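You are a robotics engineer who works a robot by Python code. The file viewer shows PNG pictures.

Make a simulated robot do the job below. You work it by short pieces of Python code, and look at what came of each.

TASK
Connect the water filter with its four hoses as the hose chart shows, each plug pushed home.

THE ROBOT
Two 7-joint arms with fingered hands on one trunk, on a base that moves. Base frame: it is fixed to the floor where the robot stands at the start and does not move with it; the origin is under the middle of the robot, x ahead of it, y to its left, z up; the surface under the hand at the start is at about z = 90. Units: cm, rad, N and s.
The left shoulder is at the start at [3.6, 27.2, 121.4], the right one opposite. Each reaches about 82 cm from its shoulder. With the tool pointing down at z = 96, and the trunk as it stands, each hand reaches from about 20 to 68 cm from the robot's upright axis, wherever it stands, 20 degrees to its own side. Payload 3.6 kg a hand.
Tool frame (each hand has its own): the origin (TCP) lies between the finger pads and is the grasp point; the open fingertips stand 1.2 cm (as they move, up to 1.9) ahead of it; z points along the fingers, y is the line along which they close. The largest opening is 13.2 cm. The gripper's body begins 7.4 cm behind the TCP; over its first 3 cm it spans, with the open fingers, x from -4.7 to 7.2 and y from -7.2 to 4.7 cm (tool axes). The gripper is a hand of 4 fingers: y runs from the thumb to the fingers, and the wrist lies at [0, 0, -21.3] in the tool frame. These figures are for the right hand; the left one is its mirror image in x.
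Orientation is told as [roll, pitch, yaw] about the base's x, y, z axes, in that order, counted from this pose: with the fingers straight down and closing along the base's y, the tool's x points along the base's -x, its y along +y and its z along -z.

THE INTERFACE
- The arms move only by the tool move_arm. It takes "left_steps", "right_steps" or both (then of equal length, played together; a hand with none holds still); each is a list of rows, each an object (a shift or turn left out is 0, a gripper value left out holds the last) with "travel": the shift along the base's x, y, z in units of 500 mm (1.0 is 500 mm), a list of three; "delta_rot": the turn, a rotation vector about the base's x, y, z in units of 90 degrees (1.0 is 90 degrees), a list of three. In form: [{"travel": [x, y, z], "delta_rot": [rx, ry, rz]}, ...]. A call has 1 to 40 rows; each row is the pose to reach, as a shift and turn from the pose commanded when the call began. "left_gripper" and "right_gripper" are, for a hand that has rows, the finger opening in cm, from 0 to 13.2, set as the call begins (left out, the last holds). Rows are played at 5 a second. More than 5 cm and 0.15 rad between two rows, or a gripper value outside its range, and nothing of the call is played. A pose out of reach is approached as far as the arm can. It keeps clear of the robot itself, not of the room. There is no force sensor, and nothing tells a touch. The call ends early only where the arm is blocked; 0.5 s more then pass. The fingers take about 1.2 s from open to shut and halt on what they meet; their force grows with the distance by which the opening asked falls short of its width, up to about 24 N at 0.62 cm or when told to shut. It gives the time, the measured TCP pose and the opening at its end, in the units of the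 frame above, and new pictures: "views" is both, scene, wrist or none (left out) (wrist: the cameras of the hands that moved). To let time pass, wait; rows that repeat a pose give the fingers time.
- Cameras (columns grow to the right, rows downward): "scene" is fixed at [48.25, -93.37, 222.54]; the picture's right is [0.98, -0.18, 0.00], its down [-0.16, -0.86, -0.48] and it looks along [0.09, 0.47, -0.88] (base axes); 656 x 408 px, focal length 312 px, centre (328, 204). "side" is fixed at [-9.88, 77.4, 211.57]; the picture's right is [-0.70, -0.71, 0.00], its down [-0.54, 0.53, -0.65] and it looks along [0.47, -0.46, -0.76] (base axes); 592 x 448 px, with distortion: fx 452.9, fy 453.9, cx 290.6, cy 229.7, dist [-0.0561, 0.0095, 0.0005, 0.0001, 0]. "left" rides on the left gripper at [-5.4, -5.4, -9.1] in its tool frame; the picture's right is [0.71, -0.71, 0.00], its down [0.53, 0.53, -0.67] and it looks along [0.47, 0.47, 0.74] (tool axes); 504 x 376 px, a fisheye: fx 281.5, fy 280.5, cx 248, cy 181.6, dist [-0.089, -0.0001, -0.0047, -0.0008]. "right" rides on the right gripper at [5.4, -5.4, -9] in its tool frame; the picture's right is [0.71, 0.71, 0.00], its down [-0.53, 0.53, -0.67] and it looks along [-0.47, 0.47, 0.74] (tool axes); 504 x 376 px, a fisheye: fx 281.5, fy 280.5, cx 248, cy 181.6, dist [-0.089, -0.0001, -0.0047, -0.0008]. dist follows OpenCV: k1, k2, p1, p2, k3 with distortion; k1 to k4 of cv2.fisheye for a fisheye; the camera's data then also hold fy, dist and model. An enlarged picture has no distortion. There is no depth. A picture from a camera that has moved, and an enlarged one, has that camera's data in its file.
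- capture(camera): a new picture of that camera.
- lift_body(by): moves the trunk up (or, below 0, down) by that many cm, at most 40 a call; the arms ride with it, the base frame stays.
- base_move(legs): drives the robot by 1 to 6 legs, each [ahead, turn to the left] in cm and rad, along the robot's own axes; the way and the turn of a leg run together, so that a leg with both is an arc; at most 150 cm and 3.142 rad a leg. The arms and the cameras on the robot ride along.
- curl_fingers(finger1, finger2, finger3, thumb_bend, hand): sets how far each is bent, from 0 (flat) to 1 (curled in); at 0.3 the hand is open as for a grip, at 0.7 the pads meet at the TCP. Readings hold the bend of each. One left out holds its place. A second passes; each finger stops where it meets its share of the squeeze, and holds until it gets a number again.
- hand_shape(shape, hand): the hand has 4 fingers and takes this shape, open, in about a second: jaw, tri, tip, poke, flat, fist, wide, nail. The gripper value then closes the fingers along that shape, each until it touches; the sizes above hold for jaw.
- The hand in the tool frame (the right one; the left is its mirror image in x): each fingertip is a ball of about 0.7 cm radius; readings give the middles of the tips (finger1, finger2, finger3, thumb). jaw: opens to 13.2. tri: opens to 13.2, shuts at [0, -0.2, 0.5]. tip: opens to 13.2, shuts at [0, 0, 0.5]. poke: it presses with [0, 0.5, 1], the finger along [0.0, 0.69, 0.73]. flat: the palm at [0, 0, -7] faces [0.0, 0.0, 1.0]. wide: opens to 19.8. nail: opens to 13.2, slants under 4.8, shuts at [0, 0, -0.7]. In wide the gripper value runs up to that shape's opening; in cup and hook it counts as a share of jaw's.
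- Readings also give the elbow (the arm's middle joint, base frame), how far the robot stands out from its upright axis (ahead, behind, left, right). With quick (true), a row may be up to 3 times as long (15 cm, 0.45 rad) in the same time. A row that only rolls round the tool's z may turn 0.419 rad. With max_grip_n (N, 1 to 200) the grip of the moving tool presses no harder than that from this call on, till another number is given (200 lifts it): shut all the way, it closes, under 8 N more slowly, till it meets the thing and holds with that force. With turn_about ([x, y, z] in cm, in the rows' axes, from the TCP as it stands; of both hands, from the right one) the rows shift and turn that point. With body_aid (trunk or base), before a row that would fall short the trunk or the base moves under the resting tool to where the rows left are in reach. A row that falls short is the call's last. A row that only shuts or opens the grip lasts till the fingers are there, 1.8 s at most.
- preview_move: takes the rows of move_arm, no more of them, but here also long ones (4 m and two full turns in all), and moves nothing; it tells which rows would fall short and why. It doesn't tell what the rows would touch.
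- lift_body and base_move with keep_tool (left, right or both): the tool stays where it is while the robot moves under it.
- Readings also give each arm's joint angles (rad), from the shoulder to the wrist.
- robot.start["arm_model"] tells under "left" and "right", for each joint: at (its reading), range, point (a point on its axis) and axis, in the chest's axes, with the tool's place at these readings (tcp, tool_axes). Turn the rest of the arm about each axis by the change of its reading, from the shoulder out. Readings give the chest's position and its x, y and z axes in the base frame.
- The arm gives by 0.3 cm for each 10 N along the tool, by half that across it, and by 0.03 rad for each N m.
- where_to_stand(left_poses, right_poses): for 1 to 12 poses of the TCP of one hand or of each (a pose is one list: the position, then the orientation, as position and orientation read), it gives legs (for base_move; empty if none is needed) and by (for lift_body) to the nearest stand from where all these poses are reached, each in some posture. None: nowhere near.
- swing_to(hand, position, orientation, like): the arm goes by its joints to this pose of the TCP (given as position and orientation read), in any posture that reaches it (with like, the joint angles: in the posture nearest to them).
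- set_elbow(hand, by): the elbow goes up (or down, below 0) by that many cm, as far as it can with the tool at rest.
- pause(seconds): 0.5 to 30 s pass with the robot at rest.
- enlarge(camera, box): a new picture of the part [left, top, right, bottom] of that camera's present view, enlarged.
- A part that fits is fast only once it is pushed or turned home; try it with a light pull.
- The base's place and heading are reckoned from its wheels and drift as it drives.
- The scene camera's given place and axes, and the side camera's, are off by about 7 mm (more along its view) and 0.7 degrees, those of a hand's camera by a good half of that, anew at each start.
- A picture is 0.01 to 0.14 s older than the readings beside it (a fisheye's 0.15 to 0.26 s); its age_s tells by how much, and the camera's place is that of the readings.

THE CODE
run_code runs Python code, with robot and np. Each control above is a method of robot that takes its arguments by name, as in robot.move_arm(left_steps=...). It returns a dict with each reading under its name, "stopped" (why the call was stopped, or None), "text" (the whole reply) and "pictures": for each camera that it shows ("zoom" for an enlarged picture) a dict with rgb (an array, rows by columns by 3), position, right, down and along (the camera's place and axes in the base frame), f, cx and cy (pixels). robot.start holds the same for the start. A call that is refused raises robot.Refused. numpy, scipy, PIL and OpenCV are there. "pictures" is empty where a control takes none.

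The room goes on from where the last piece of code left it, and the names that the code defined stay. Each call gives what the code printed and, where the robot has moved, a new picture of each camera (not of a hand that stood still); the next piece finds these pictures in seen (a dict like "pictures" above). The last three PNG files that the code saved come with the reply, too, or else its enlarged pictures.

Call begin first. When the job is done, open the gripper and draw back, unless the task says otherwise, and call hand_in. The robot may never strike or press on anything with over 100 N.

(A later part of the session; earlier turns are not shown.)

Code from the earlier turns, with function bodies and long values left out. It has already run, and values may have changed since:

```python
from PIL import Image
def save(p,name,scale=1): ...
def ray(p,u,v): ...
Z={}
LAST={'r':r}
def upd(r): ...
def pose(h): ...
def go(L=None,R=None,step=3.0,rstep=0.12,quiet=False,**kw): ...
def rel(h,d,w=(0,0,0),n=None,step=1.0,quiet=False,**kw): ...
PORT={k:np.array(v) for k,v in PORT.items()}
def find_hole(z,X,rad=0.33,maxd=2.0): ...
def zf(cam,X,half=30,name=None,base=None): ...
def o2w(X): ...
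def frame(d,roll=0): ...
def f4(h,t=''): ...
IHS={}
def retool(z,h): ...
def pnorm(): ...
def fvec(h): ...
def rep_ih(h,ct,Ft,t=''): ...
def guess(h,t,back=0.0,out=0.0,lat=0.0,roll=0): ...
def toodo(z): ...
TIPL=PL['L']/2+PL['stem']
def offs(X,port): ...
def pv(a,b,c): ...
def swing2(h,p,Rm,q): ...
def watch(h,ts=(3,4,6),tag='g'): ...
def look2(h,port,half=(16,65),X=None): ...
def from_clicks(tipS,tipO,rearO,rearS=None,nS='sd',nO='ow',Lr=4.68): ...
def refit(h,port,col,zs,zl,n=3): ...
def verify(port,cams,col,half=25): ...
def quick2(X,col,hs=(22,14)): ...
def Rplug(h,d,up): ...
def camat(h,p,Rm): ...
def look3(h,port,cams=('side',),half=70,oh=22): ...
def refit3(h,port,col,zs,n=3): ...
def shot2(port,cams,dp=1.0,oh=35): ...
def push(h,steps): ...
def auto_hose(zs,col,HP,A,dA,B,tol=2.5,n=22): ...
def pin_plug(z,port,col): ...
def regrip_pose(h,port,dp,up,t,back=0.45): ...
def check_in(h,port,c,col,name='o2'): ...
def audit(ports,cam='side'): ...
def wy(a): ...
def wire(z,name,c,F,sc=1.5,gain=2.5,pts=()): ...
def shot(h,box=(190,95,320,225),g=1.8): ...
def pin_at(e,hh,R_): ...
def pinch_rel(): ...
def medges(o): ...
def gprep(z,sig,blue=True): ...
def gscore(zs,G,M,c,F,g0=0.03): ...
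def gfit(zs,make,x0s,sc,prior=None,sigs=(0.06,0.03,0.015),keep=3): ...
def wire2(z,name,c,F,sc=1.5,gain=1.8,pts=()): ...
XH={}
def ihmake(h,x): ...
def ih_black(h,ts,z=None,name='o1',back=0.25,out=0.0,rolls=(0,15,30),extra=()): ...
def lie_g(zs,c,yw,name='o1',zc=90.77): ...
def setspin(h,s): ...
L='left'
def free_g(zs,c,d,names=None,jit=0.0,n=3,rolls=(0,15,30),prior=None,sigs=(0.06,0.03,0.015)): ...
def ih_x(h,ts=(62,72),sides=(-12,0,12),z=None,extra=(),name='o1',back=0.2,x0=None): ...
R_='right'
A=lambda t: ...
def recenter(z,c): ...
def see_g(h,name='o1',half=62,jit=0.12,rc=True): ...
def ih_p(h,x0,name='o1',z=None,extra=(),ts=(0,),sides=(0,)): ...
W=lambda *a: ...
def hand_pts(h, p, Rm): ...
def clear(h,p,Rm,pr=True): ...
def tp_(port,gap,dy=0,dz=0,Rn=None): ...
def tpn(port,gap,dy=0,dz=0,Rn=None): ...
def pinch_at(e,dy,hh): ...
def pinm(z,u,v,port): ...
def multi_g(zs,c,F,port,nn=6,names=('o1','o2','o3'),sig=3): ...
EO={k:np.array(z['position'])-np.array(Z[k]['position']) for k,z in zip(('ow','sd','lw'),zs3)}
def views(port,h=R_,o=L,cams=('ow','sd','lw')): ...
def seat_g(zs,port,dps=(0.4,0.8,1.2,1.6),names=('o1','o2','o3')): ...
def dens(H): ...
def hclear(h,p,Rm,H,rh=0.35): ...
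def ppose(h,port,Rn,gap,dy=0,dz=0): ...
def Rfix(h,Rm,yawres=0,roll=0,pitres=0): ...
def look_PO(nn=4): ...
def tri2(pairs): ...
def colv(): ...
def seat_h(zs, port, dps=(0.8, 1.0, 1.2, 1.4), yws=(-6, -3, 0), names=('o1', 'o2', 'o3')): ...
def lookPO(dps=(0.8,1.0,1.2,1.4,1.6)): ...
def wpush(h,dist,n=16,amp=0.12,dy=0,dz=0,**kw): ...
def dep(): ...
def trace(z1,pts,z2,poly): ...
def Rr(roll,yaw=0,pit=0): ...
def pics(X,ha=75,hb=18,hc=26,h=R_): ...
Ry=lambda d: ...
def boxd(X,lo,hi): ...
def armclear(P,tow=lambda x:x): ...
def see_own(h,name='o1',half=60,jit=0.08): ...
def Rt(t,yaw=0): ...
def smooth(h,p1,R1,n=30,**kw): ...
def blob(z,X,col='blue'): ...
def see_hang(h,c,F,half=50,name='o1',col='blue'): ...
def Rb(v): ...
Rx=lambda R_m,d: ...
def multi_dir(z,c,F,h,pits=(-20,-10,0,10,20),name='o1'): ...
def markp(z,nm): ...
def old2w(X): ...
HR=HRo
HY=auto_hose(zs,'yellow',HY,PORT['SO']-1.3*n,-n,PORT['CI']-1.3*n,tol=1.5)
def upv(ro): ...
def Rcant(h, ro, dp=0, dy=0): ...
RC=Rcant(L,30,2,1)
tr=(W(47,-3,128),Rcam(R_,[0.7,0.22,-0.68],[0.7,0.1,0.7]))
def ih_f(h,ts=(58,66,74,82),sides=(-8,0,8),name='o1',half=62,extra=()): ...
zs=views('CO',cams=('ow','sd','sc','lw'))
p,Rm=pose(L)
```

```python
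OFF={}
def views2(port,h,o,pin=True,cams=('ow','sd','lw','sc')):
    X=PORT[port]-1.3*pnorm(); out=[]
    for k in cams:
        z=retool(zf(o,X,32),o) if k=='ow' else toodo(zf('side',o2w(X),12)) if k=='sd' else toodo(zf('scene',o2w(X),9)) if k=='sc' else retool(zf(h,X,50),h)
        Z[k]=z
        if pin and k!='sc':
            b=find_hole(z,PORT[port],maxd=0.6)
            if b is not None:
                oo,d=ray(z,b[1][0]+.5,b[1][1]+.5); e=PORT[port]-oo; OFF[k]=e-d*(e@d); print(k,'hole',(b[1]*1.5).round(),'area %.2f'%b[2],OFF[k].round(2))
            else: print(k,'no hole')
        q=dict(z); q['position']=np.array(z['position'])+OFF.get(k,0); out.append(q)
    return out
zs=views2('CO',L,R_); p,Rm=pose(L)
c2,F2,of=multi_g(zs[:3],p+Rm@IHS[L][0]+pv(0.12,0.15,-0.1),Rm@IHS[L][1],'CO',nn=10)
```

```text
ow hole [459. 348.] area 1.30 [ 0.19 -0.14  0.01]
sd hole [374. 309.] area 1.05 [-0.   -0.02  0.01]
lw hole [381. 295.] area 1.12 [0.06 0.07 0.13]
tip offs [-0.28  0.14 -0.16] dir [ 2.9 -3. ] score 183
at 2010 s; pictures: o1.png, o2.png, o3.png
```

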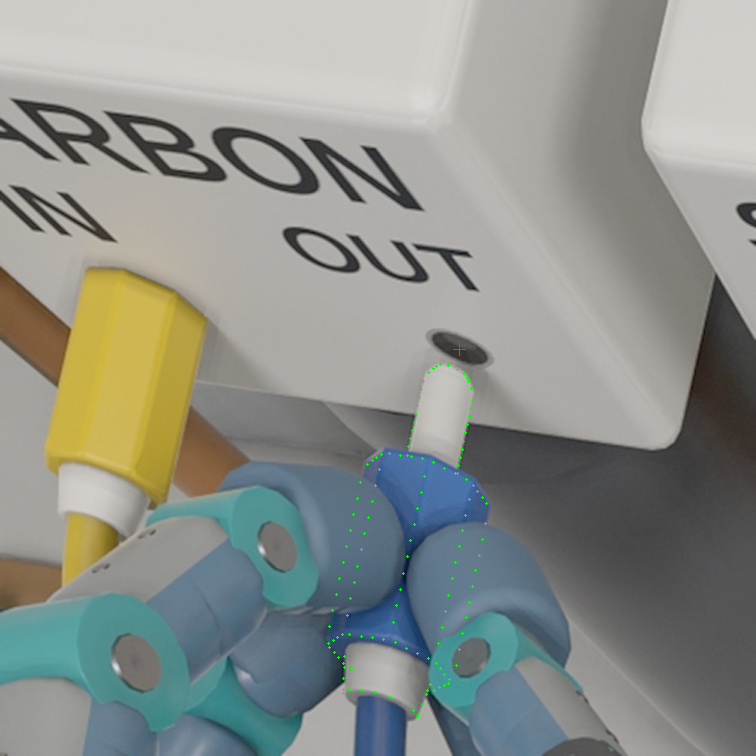

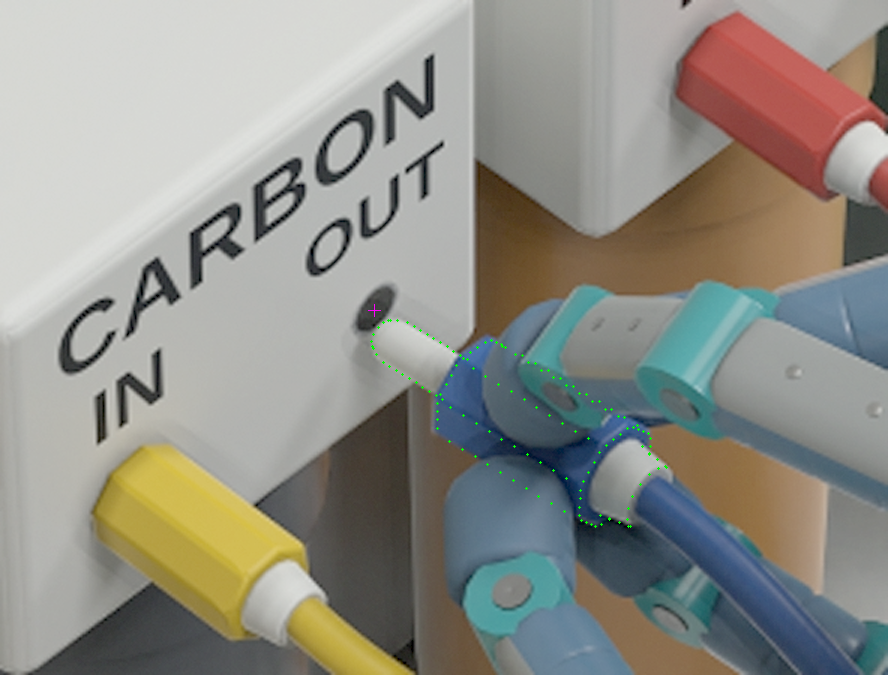

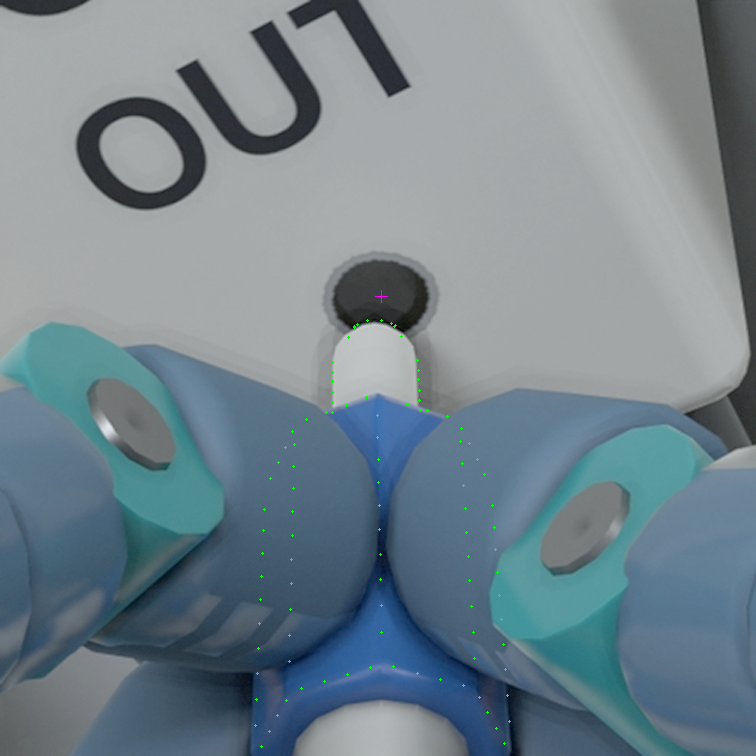

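```python
def fixto(h,port,c2,F2,gap,yawres=0,pitres=0,step=0.15):
    p,Rm=pose(h); IHS[h]=(Rm.T@(c2-p),Rm.T@F2); Rn=Rfix(h,Rm,yawres,0,pitres); go(**{('L' if h==L else 'R'):(ppose(h,port,Rn,gap),Rn)},step=step,rstep=0.02)
fixto(L,'CO',c2,F2,0.2,1,-1)
zs=views2('CO',L,R_,pin=False); p,Rm=pose(L)
c2,F2,of=multi_g(zs[:3],p+Rm@IHS[L][0],Rm@IHS[L][1],'CO',nn=6)
```

```text
left [ 45.35  14.96 110.11] [-60.5, -73.0, 67.5] open 1.43 q [1.59, 0.33, -1.69, 1.34, 0.17, -1.33, -2.5] elb [13.0, 37.0, 124.0]
tip offs [-0.18  0.04 -0.14] dir [ 0.9 -0.6] score 158
at 2015 s; pictures: scene, left, side, o1.png, o2.png, o3.png
```

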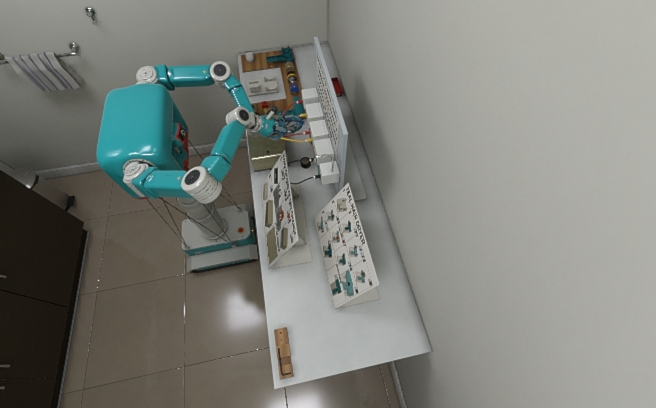

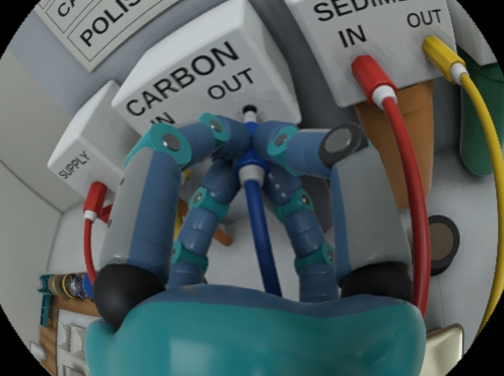

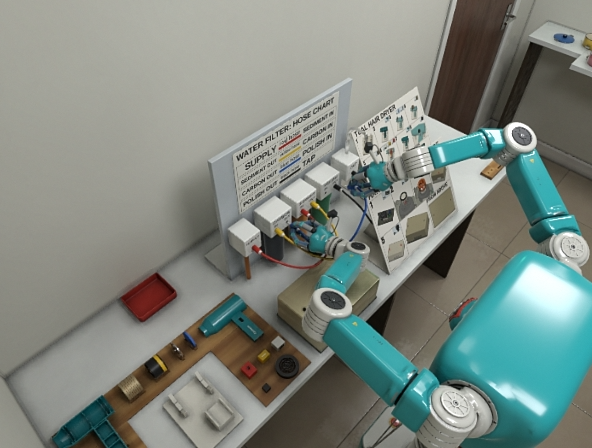

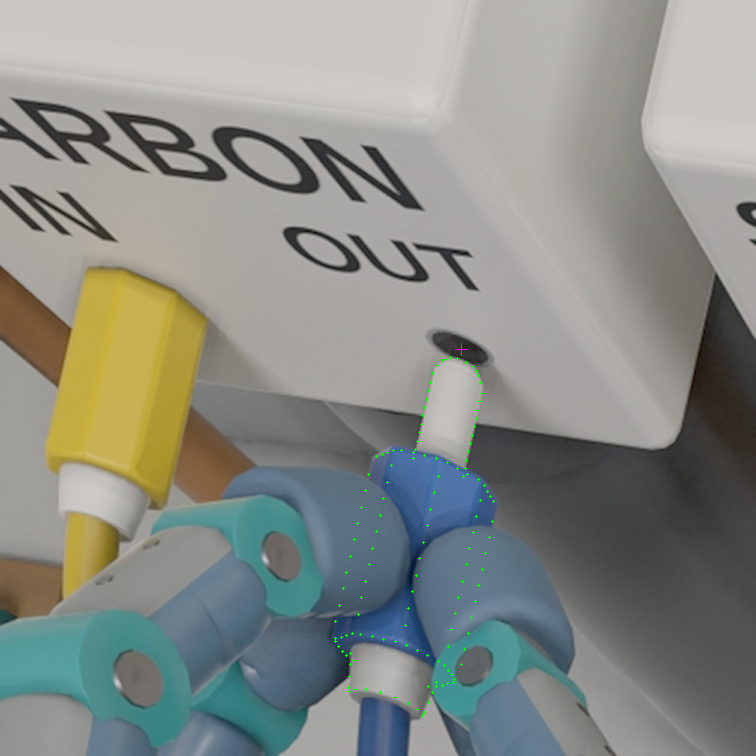

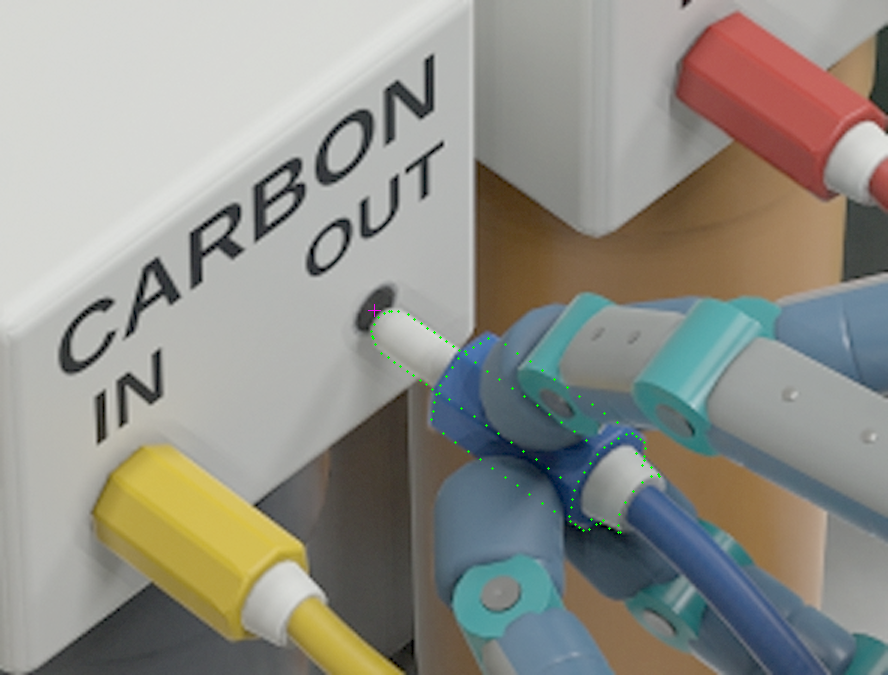

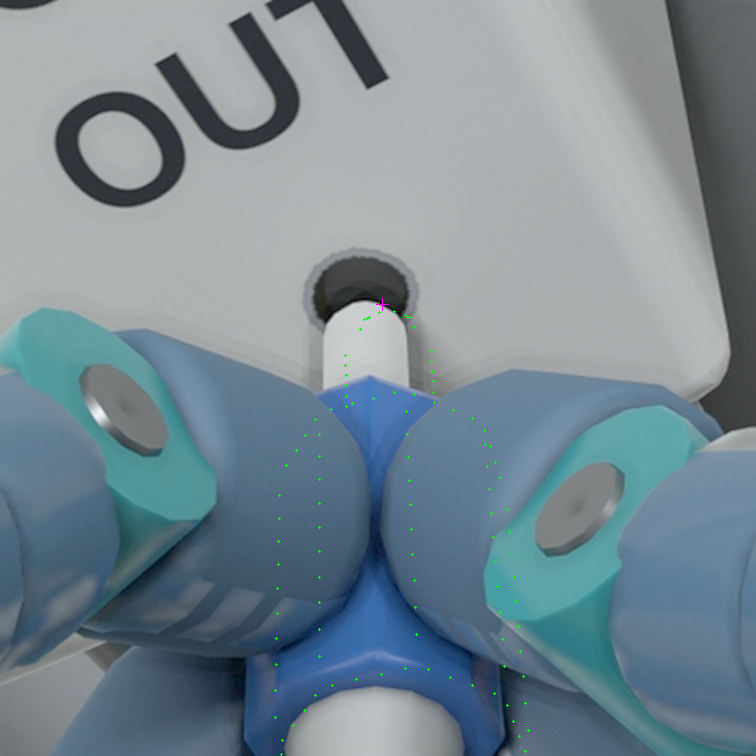

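```python
rel(L,pv(0,-0.04,0.13),n=2,quiet=True)
zs=views2('CO',L,R_,pin=False,cams=('ow','sd')); c2,F2,of=multi_g(zs,c2+pv(0,-0.04,0.13),F2,'CO',nn=3)
if abs(of[1])<0.08 and abs(of[2])<0.08:
    rel(L,pv(0.7,-of[1],-of[2]),step=0.1); f4(L)
    zs=views2('CO',L,R_,pin=False,cams=('ow','sd')); x=seat_h(zs,'CO',dps=(0.3,0.5,0.7),yws=(0,))
```

```text
tip offs [-0.23 -0.03  0.09] dir [ 1.  -0.1] score 144
at 2020 s; pictures: scene, side, o1.png, o2.png
```

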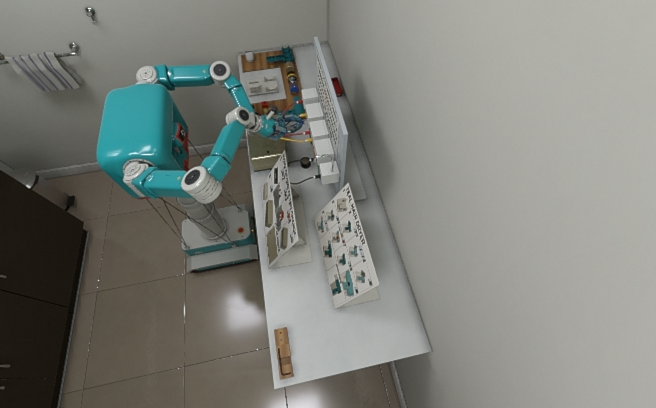

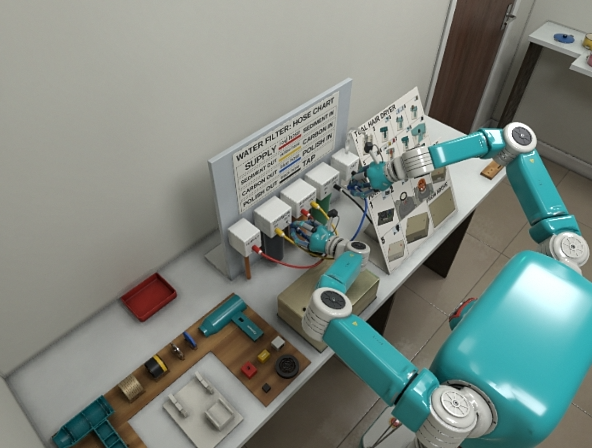

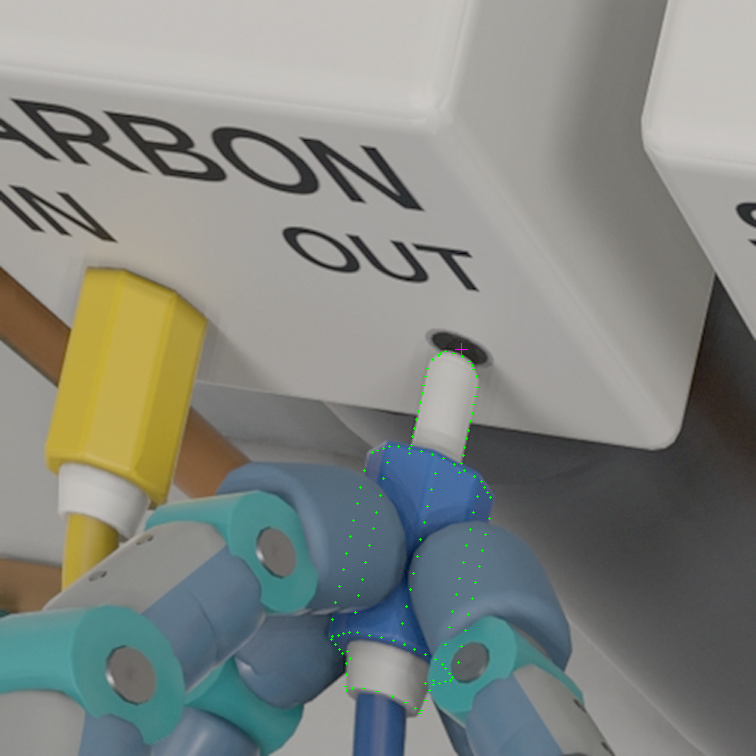

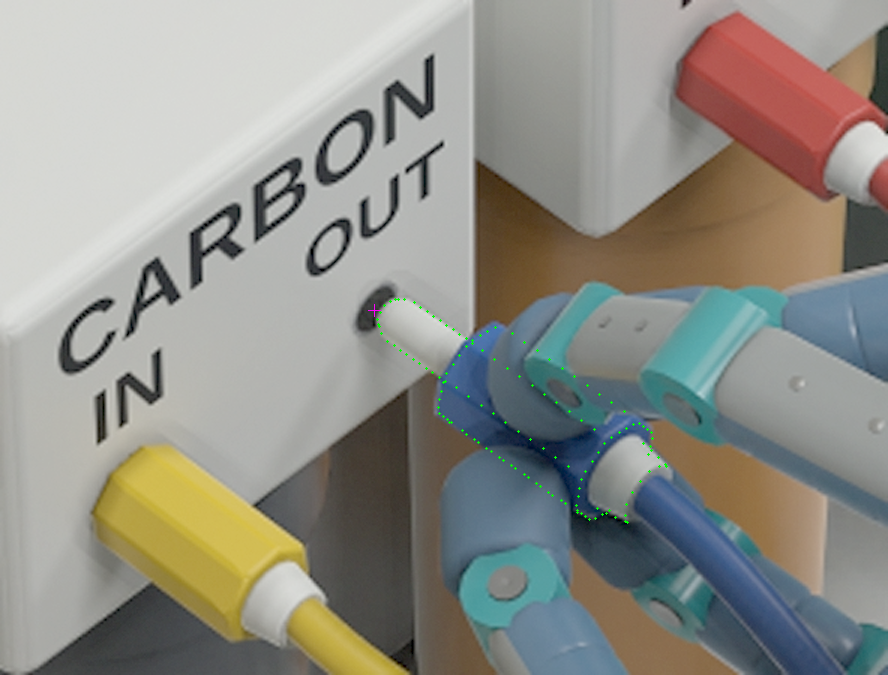

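```python
rel(L,pv(0.1,0.02,-0.06),n=2,quiet=True); p0=pose(L)[0].copy()
rel(L,pv(0.7,0,0),step=0.1); f4(L); print(offs(pose(L)[0],'CO')-offs(p0,'CO'))
zs=views2('CO',L,R_,pin=False,cams=('ow','sd')); x=seat_h(zs,'CO',dps=(0.3,0.5,0.7),yws=(0,))
```

```text
left [ 45.93  14.88 110.18] [-60.6, -73.0, 67.6] open 1.44 q [1.59, 0.32, -1.69, 1.31, 0.18, -1.3, -2.51] elb [14.0, 37.0, 124.0]
 open 1.44 [0.69, 0.67, 0.67, 0.66] [[-1.05, -0.04, 0.3], [-0.02, 1.24, 0.49], [1.25, 0.04, 0.39], [0.01, -1.02, 0.38]]
[ 0.61 -0.04 -0.09]
CO depth 0.18 dy 0.00 dz -0.03 pitch 2.3 yaw -0.5 roll 13 score 103
at 2026 s; pictures: scene, left, side, o1.png, o2.png
```

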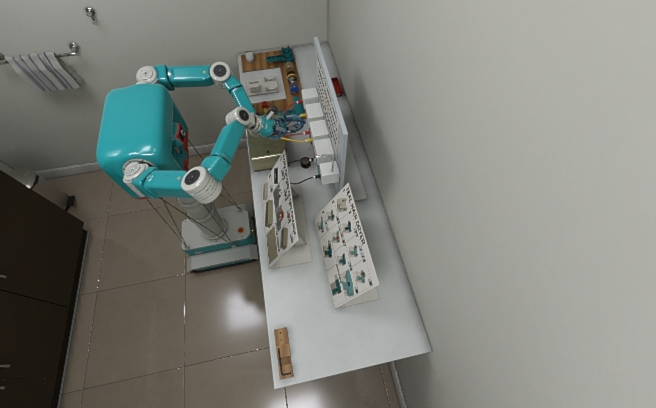

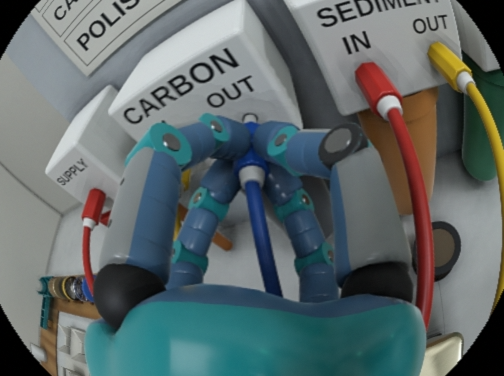

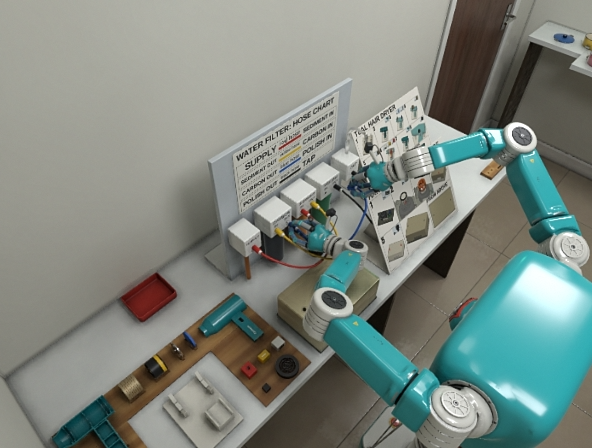

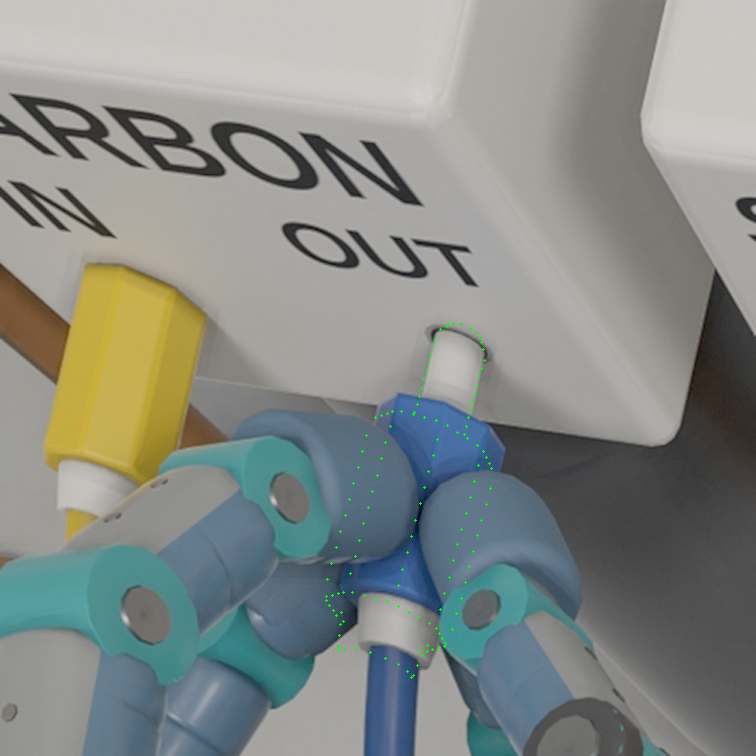

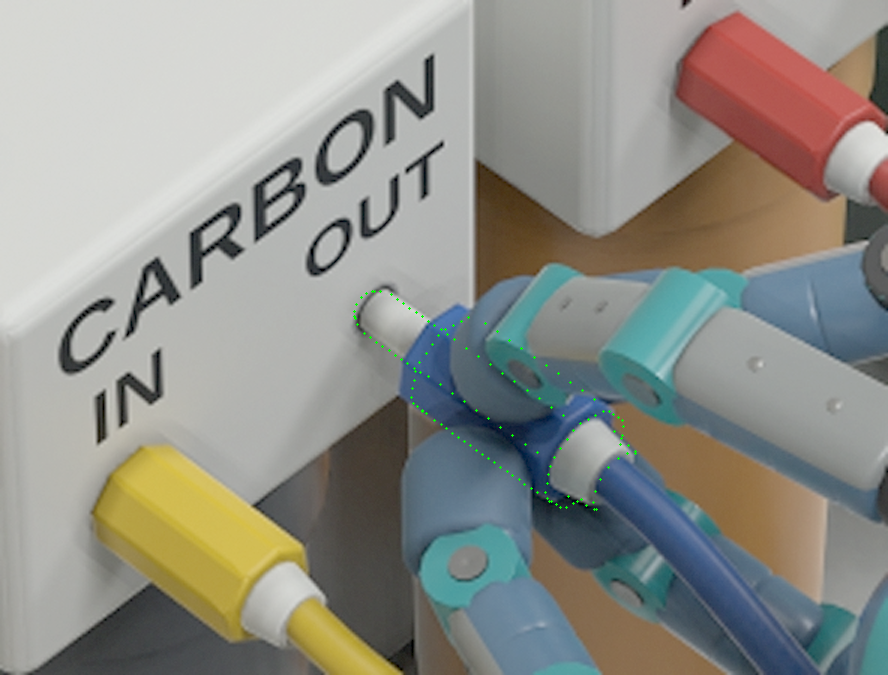

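```python
medges_full=medges
def medges_body(o):
    P,T,Wt=medges_full(o); k=P[:,0]<1.33; return P[k],T[k],Wt[k]
def seat_b(zs,port,dps,yws=(0,),names=('o1','o2','o3')):
    globals()['medges']=medges_body
    try: return seat_h(zs,port,dps=dps,yws=yws,names=names)
    finally: globals()['medges']=medges_full
x=seat_b(zs,'CO',(0.3,0.5,0.7))
wpush(L,1.2,n=13,amp=0.08,left_gripper=0.65)
zs=views2('CO',L,R_,pin=False,cams=('ow','sd')); x=seat_b(zs,'CO',(0.8,1.0,1.2,1.4)); f4(R_)
```

```text
CO depth 0.49 dy 0.04 dz 0.04 pitch -2.3 yaw 2.0 roll 13 score 78
stopped None cmd 1.2 moved [ 0.74 -0.02  0.14]
 open 1.47 [0.7, 0.67, 0.67, 0.66] [[-0.87, -0.01, 0.26], [0.01, 1.28, 0.39], [1.25, 0.04, 0.39], [0.04, -0.9, 0.29]]
CO depth 1.16 dy 0.01 dz 0.04 pitch -1.5 yaw 2.6 roll 8 score 75
 open 1.01 [0.74, 0.7, 0.61, 0.67] [[0.29, -0.05, -0.02], [0.04, 0.8, 0.26], [-1.94, -0.06, 0.72], [0.01, -0.71, 0.34]]
at 2033 s; pictures: scene, left, side, o1.png, o2.png
```

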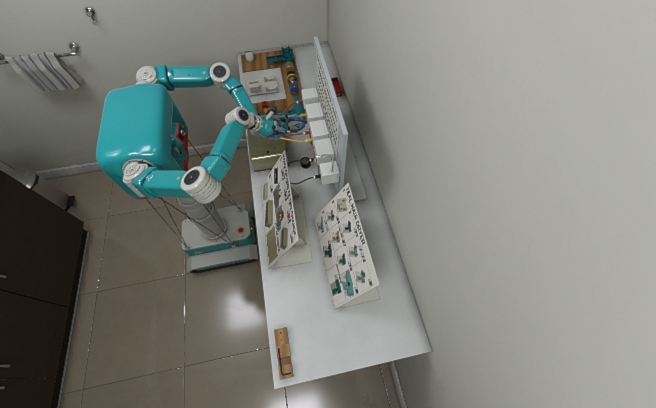

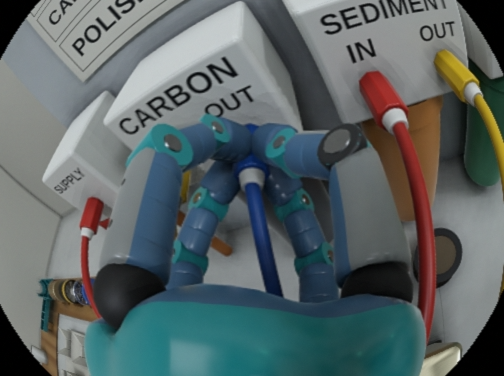

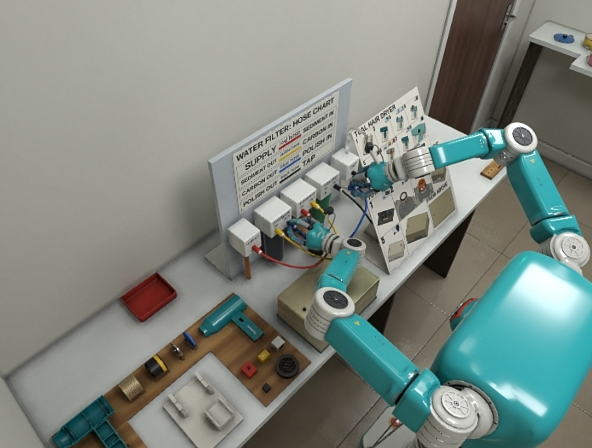

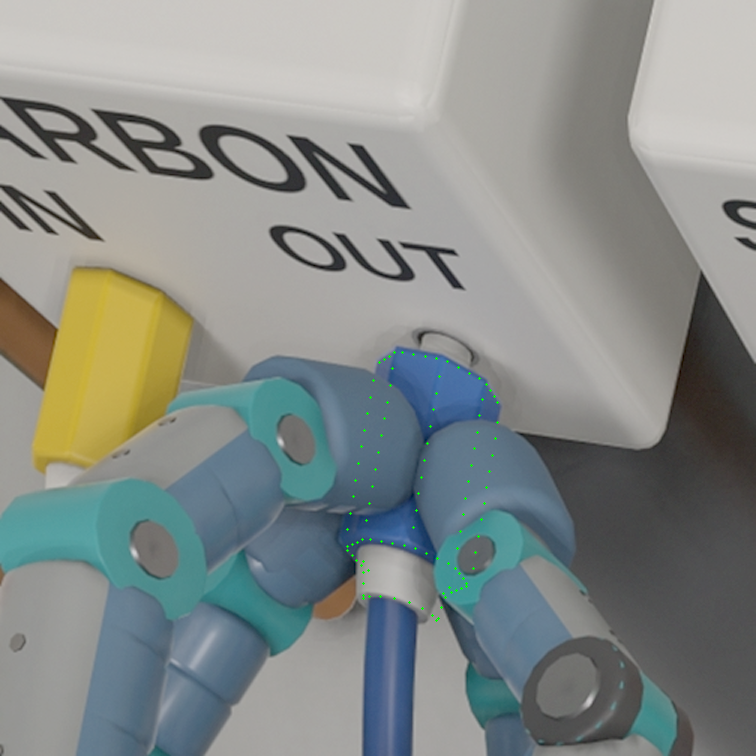

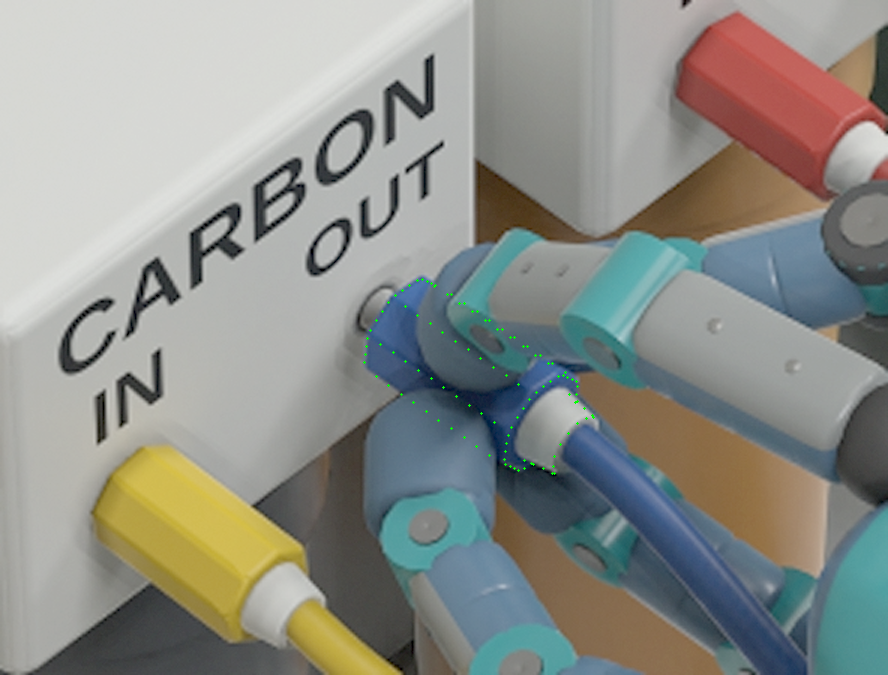

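```python
a=shot(R_,(180,95,320,235),1.5)
rel(R_,(0,0,0),n=4,right_gripper=0.85,quiet=True); f4(R_)
b=shot(R_,(180,95,320,235),1.5); Image.fromarray(np.hstack([a,b])).save('o1.png')
```

```text
open 0.93 [0.7, 0.68, 0.61, 0.67] [[0.7, 0.01, 0.43], [0.06, 1.02, 0.48], [-1.93, -0.02, 0.92], [0.12, -0.94, 0.5]]
at 2039 s; pictures: scene, side, o1.png
```

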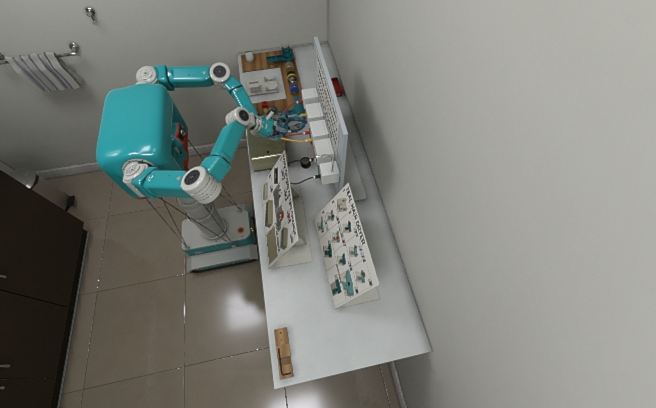

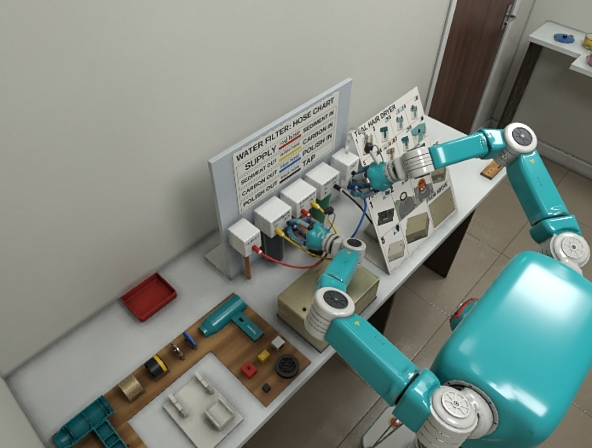

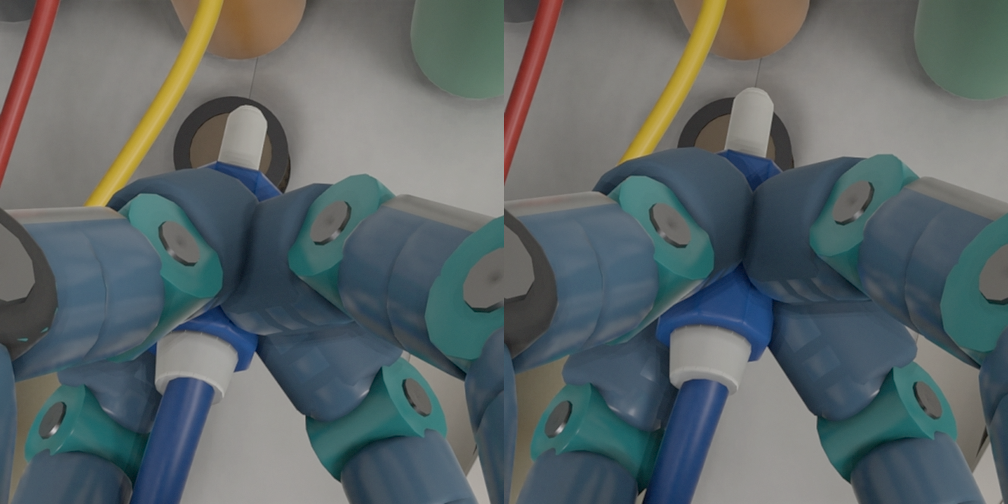

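```python
wpush(L,1.1,n=12,amp=0.08,dy=0.05,dz=-0.05)
zs=views2('CO',L,R_,pin=False,cams=('sd','ow')); x=seat_b(zs[:1],'CO',(1.3,1.5,1.62),names=('o1',)); wire2(zs[1],'o2',PORT['CO']+pv(x[0]-TIPL,0,0),frame(pnorm())); f4(R_)
```

```text
stopped None cmd 1.1 moved [0.51 0.02 0.01]
 open 1.5 [0.7, 0.67, 0.67, 0.66] [[-0.87, -0.01, 0.26], [0.01, 1.28, 0.39], [1.25, 0.04, 0.39], [0.04, -0.9, 0.29]]
CO depth 1.69 dy -0.00 dz 0.01 pitch -2.5 yaw 3.4 roll 16 score 52
 open 0.78 [0.68, 0.65, 0.62, 0.68] [[0.97, 0.03, 0.5], [-0.04, 1.42, 0.61], [-1.82, 0.03, 0.86], [0.02, -1.12, 0.62]]
at 2045 s; pictures: scene, left, side, o1.png, o2.png
```

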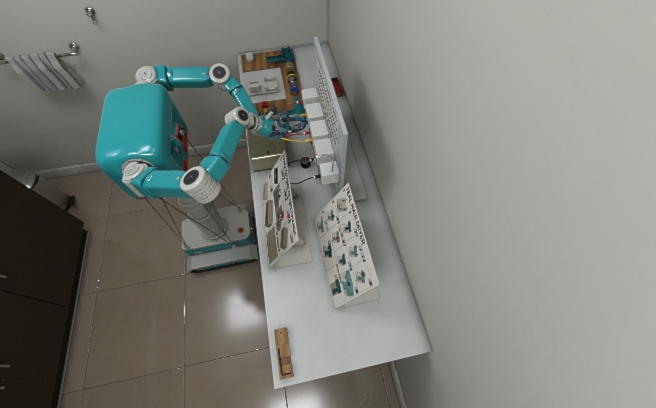

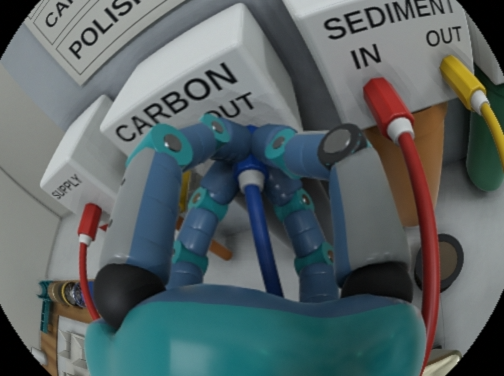

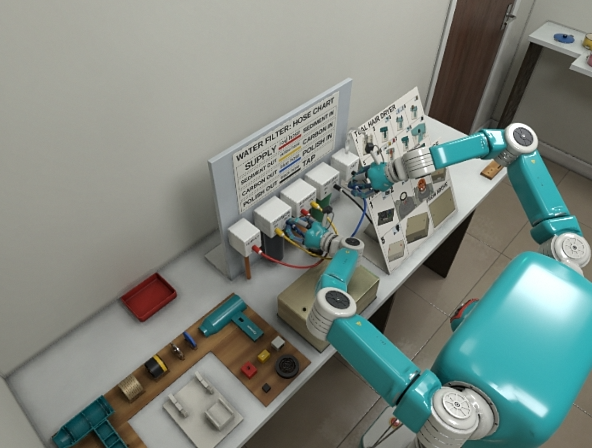

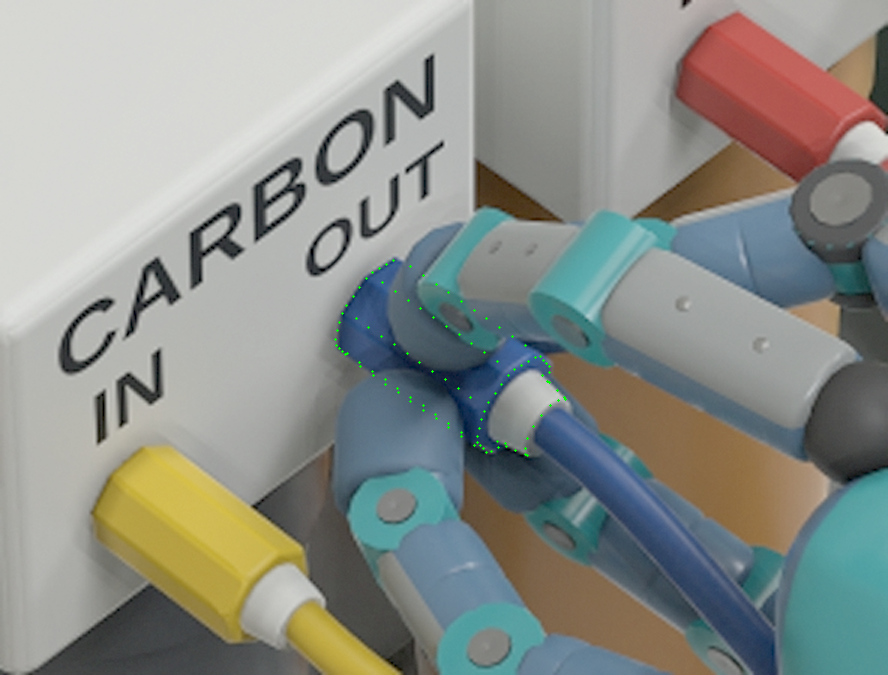

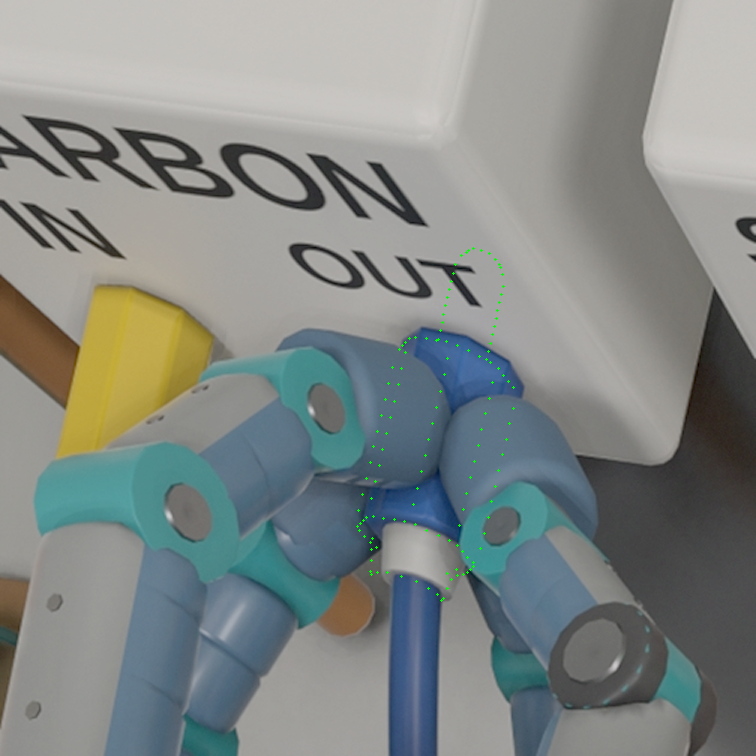

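```python
rel(R_,(0,0,0),n=2,right_gripper=0.55,quiet=True); f4(R_)
def dCO(): 
    zs=views2('CO',L,R_,pin=False,cams=('sd',)); return seat_b(zs,'CO',(1.5,1.65),names=('o1',))
p0=pose(L)[0].copy()
rel(L,pv(0.15,0,0),n=2,quiet=True); print('push',(offs(pose(L)[0],'CO')-offs(p0,'CO')).round(2))
rel(L,pv(-1.55,0,0),step=0.25,quiet=True); print('pull',(offs(pose(L)[0],'CO')-offs(p0,'CO')).round(2)); dCO()
rel(L,pv(0.7,0,0),step=0.25,quiet=True); rel(L,pv(-0.4,0,0),step=0.25,quiet=True)
rel(L,(0,0,0),n=3,left_gripper=2.6); dCO(); f4(R_)
Image.fromarray(shot(R_,(180,95,320,235),1.5)).save('o2.png'); z=zf('side',np.array([48,11,109.]),42); save(z,'o3.png',1.5)
```

```text
open 0.89 [0.7, 0.66, 0.63, 0.67] [[0.64, 0.01, 0.44], [0.01, 1.29, 0.64], [-1.69, 0.02, 0.84], [-0.01, -0.81, 0.39]]
push [ 0.02 -0.    0.01]
pull [-0.17  0.16  0.01]
CO depth 1.68 dy 0.02 dz -0.01 pitch -2.7 yaw 1.5 roll 11 score 53
left [ 47.17  15.03 110.23] [-60.3, -73.1, 67.2] open 2.61 q [1.58, 0.3, -1.68, 1.24, 0.18, -1.25, -2.52] elb [13.0, 37.0, 124.0]
CO depth 1.64 dy 0.02 dz -0.01 pitch -1.5 yaw 0.9 roll 12 score 54
 open 0.85 [0.71, 0.67, 0.63, 0.67] [[0.7, -0.05, 0.39], [0.01, 1.05, 0.56], [-1.69, 0.02, 0.84], [0.04, -0.92, 0.43]]
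at 2060 s; pictures: scene, right, left, side, o1.png, o2.png, o3.png
```

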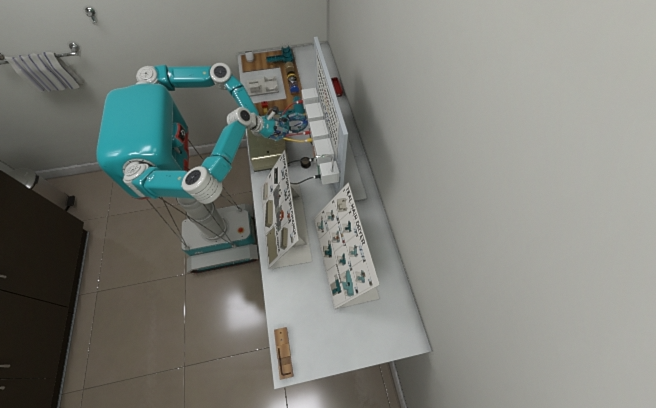

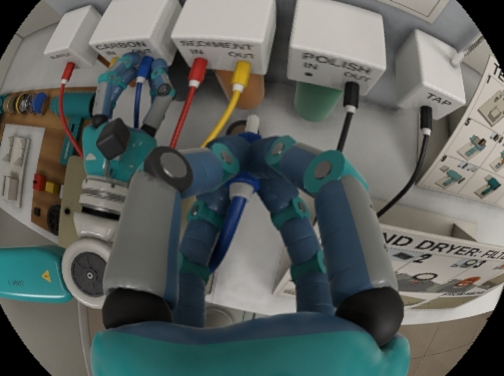

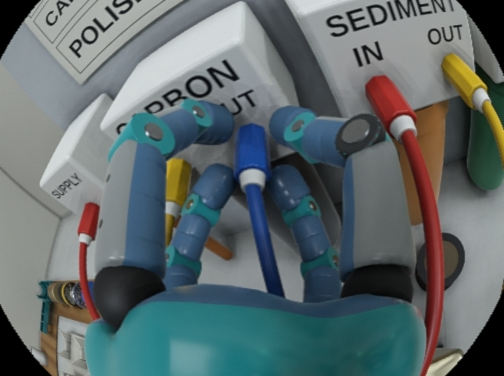

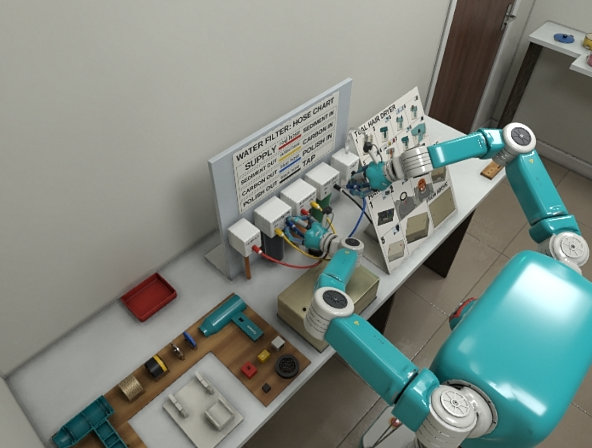

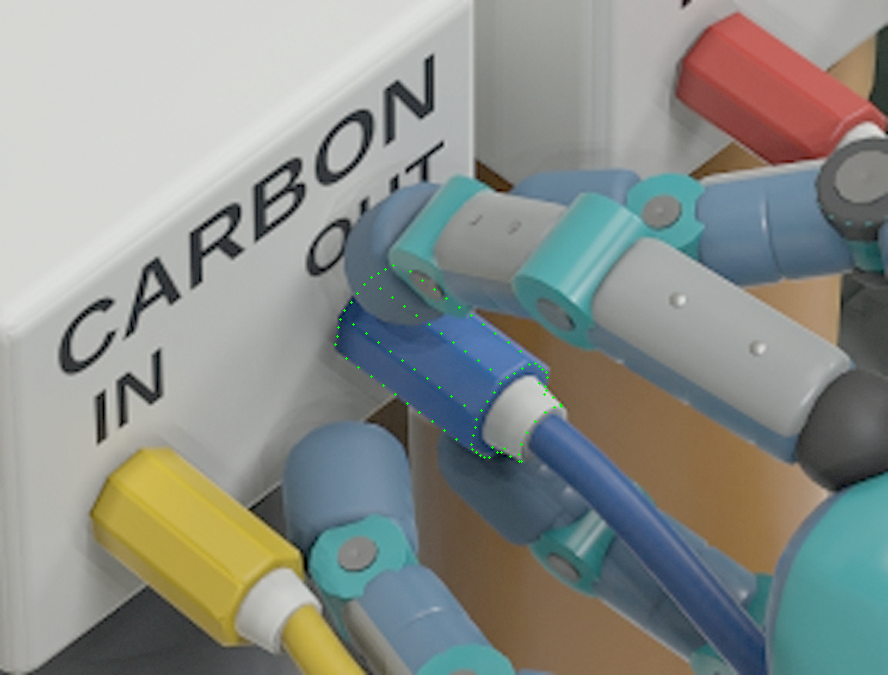

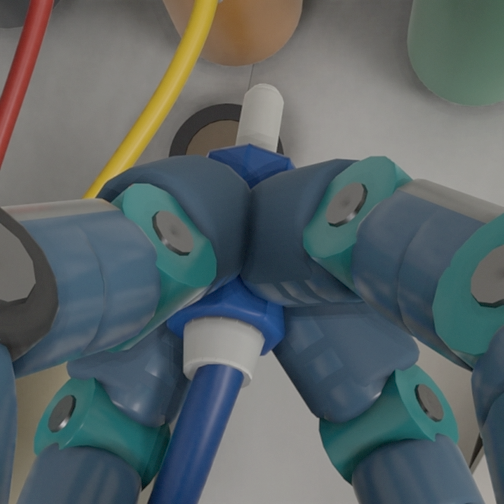

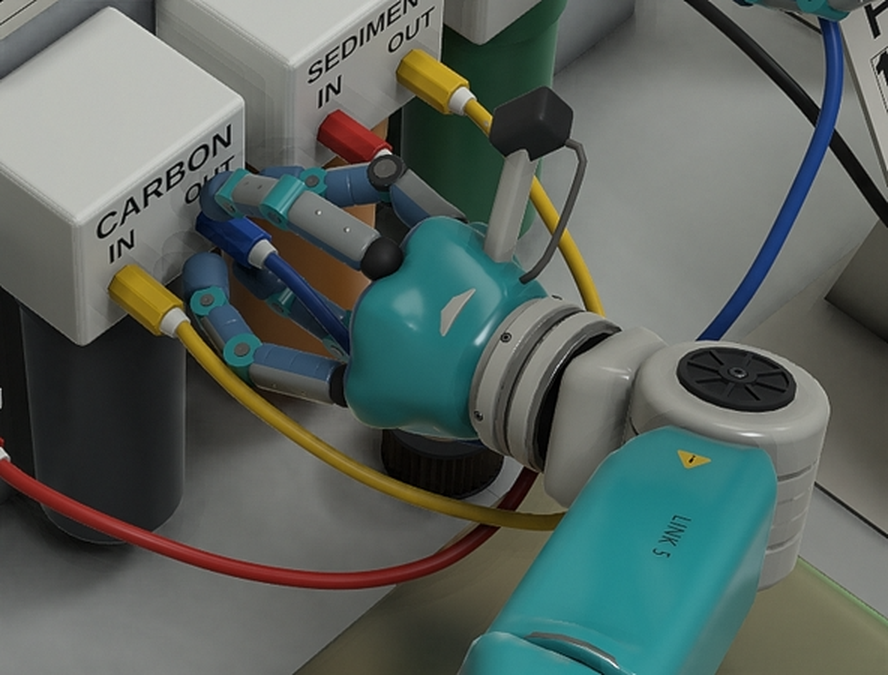

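```python
p,Rm=pose(L); a=Rm[:,2]; cdir=Rm@fvec(L); print(cdir.round(2))
t1=(p-2.6*a+0.2*cdir,Rm); t2=(p-3.0*a+3.2*cdir,Ry(5)@Rm)
print(hclear(L,*t1,HY),hclear(L,*t2,HY),hclear(L,*t2,HR))
go(L=t1,step=0.6); go(L=t2,step=0.6); f4(R_)
za,zb,zc=pics((49,12,111),70,24,38)
```

```text
[ 0.18 -0.49  0.86]
-0.6624032840923623 2.4385219775752036 1.4927276661041038
left [ 44.56  14.71 110.73] [-60.8, -73.1, 67.8] open 2.61 q [1.6, 0.33, -1.68, 1.37, 0.18, -1.35, -2.51] elb [13.0, 37.0, 124.0]
left [ 44.89  13.13 113.5 ] [-46.1, -70.5, 53.7] open 2.56 q [1.66, 0.33, -1.61, 1.35, 0.34, -1.32, -2.63] elb [13.0, 36.0, 127.0]
 open 0.78 [0.71, 0.67, 0.62, 0.68] [[0.62, -0.02, 0.25], [0.05, 1.16, 0.55], [-1.78, 0.02, 0.77], [0.03, -0.92, 0.39]]
at 2067 s; pictures: scene, left, side, o1.png, o2.png, o3.png
```

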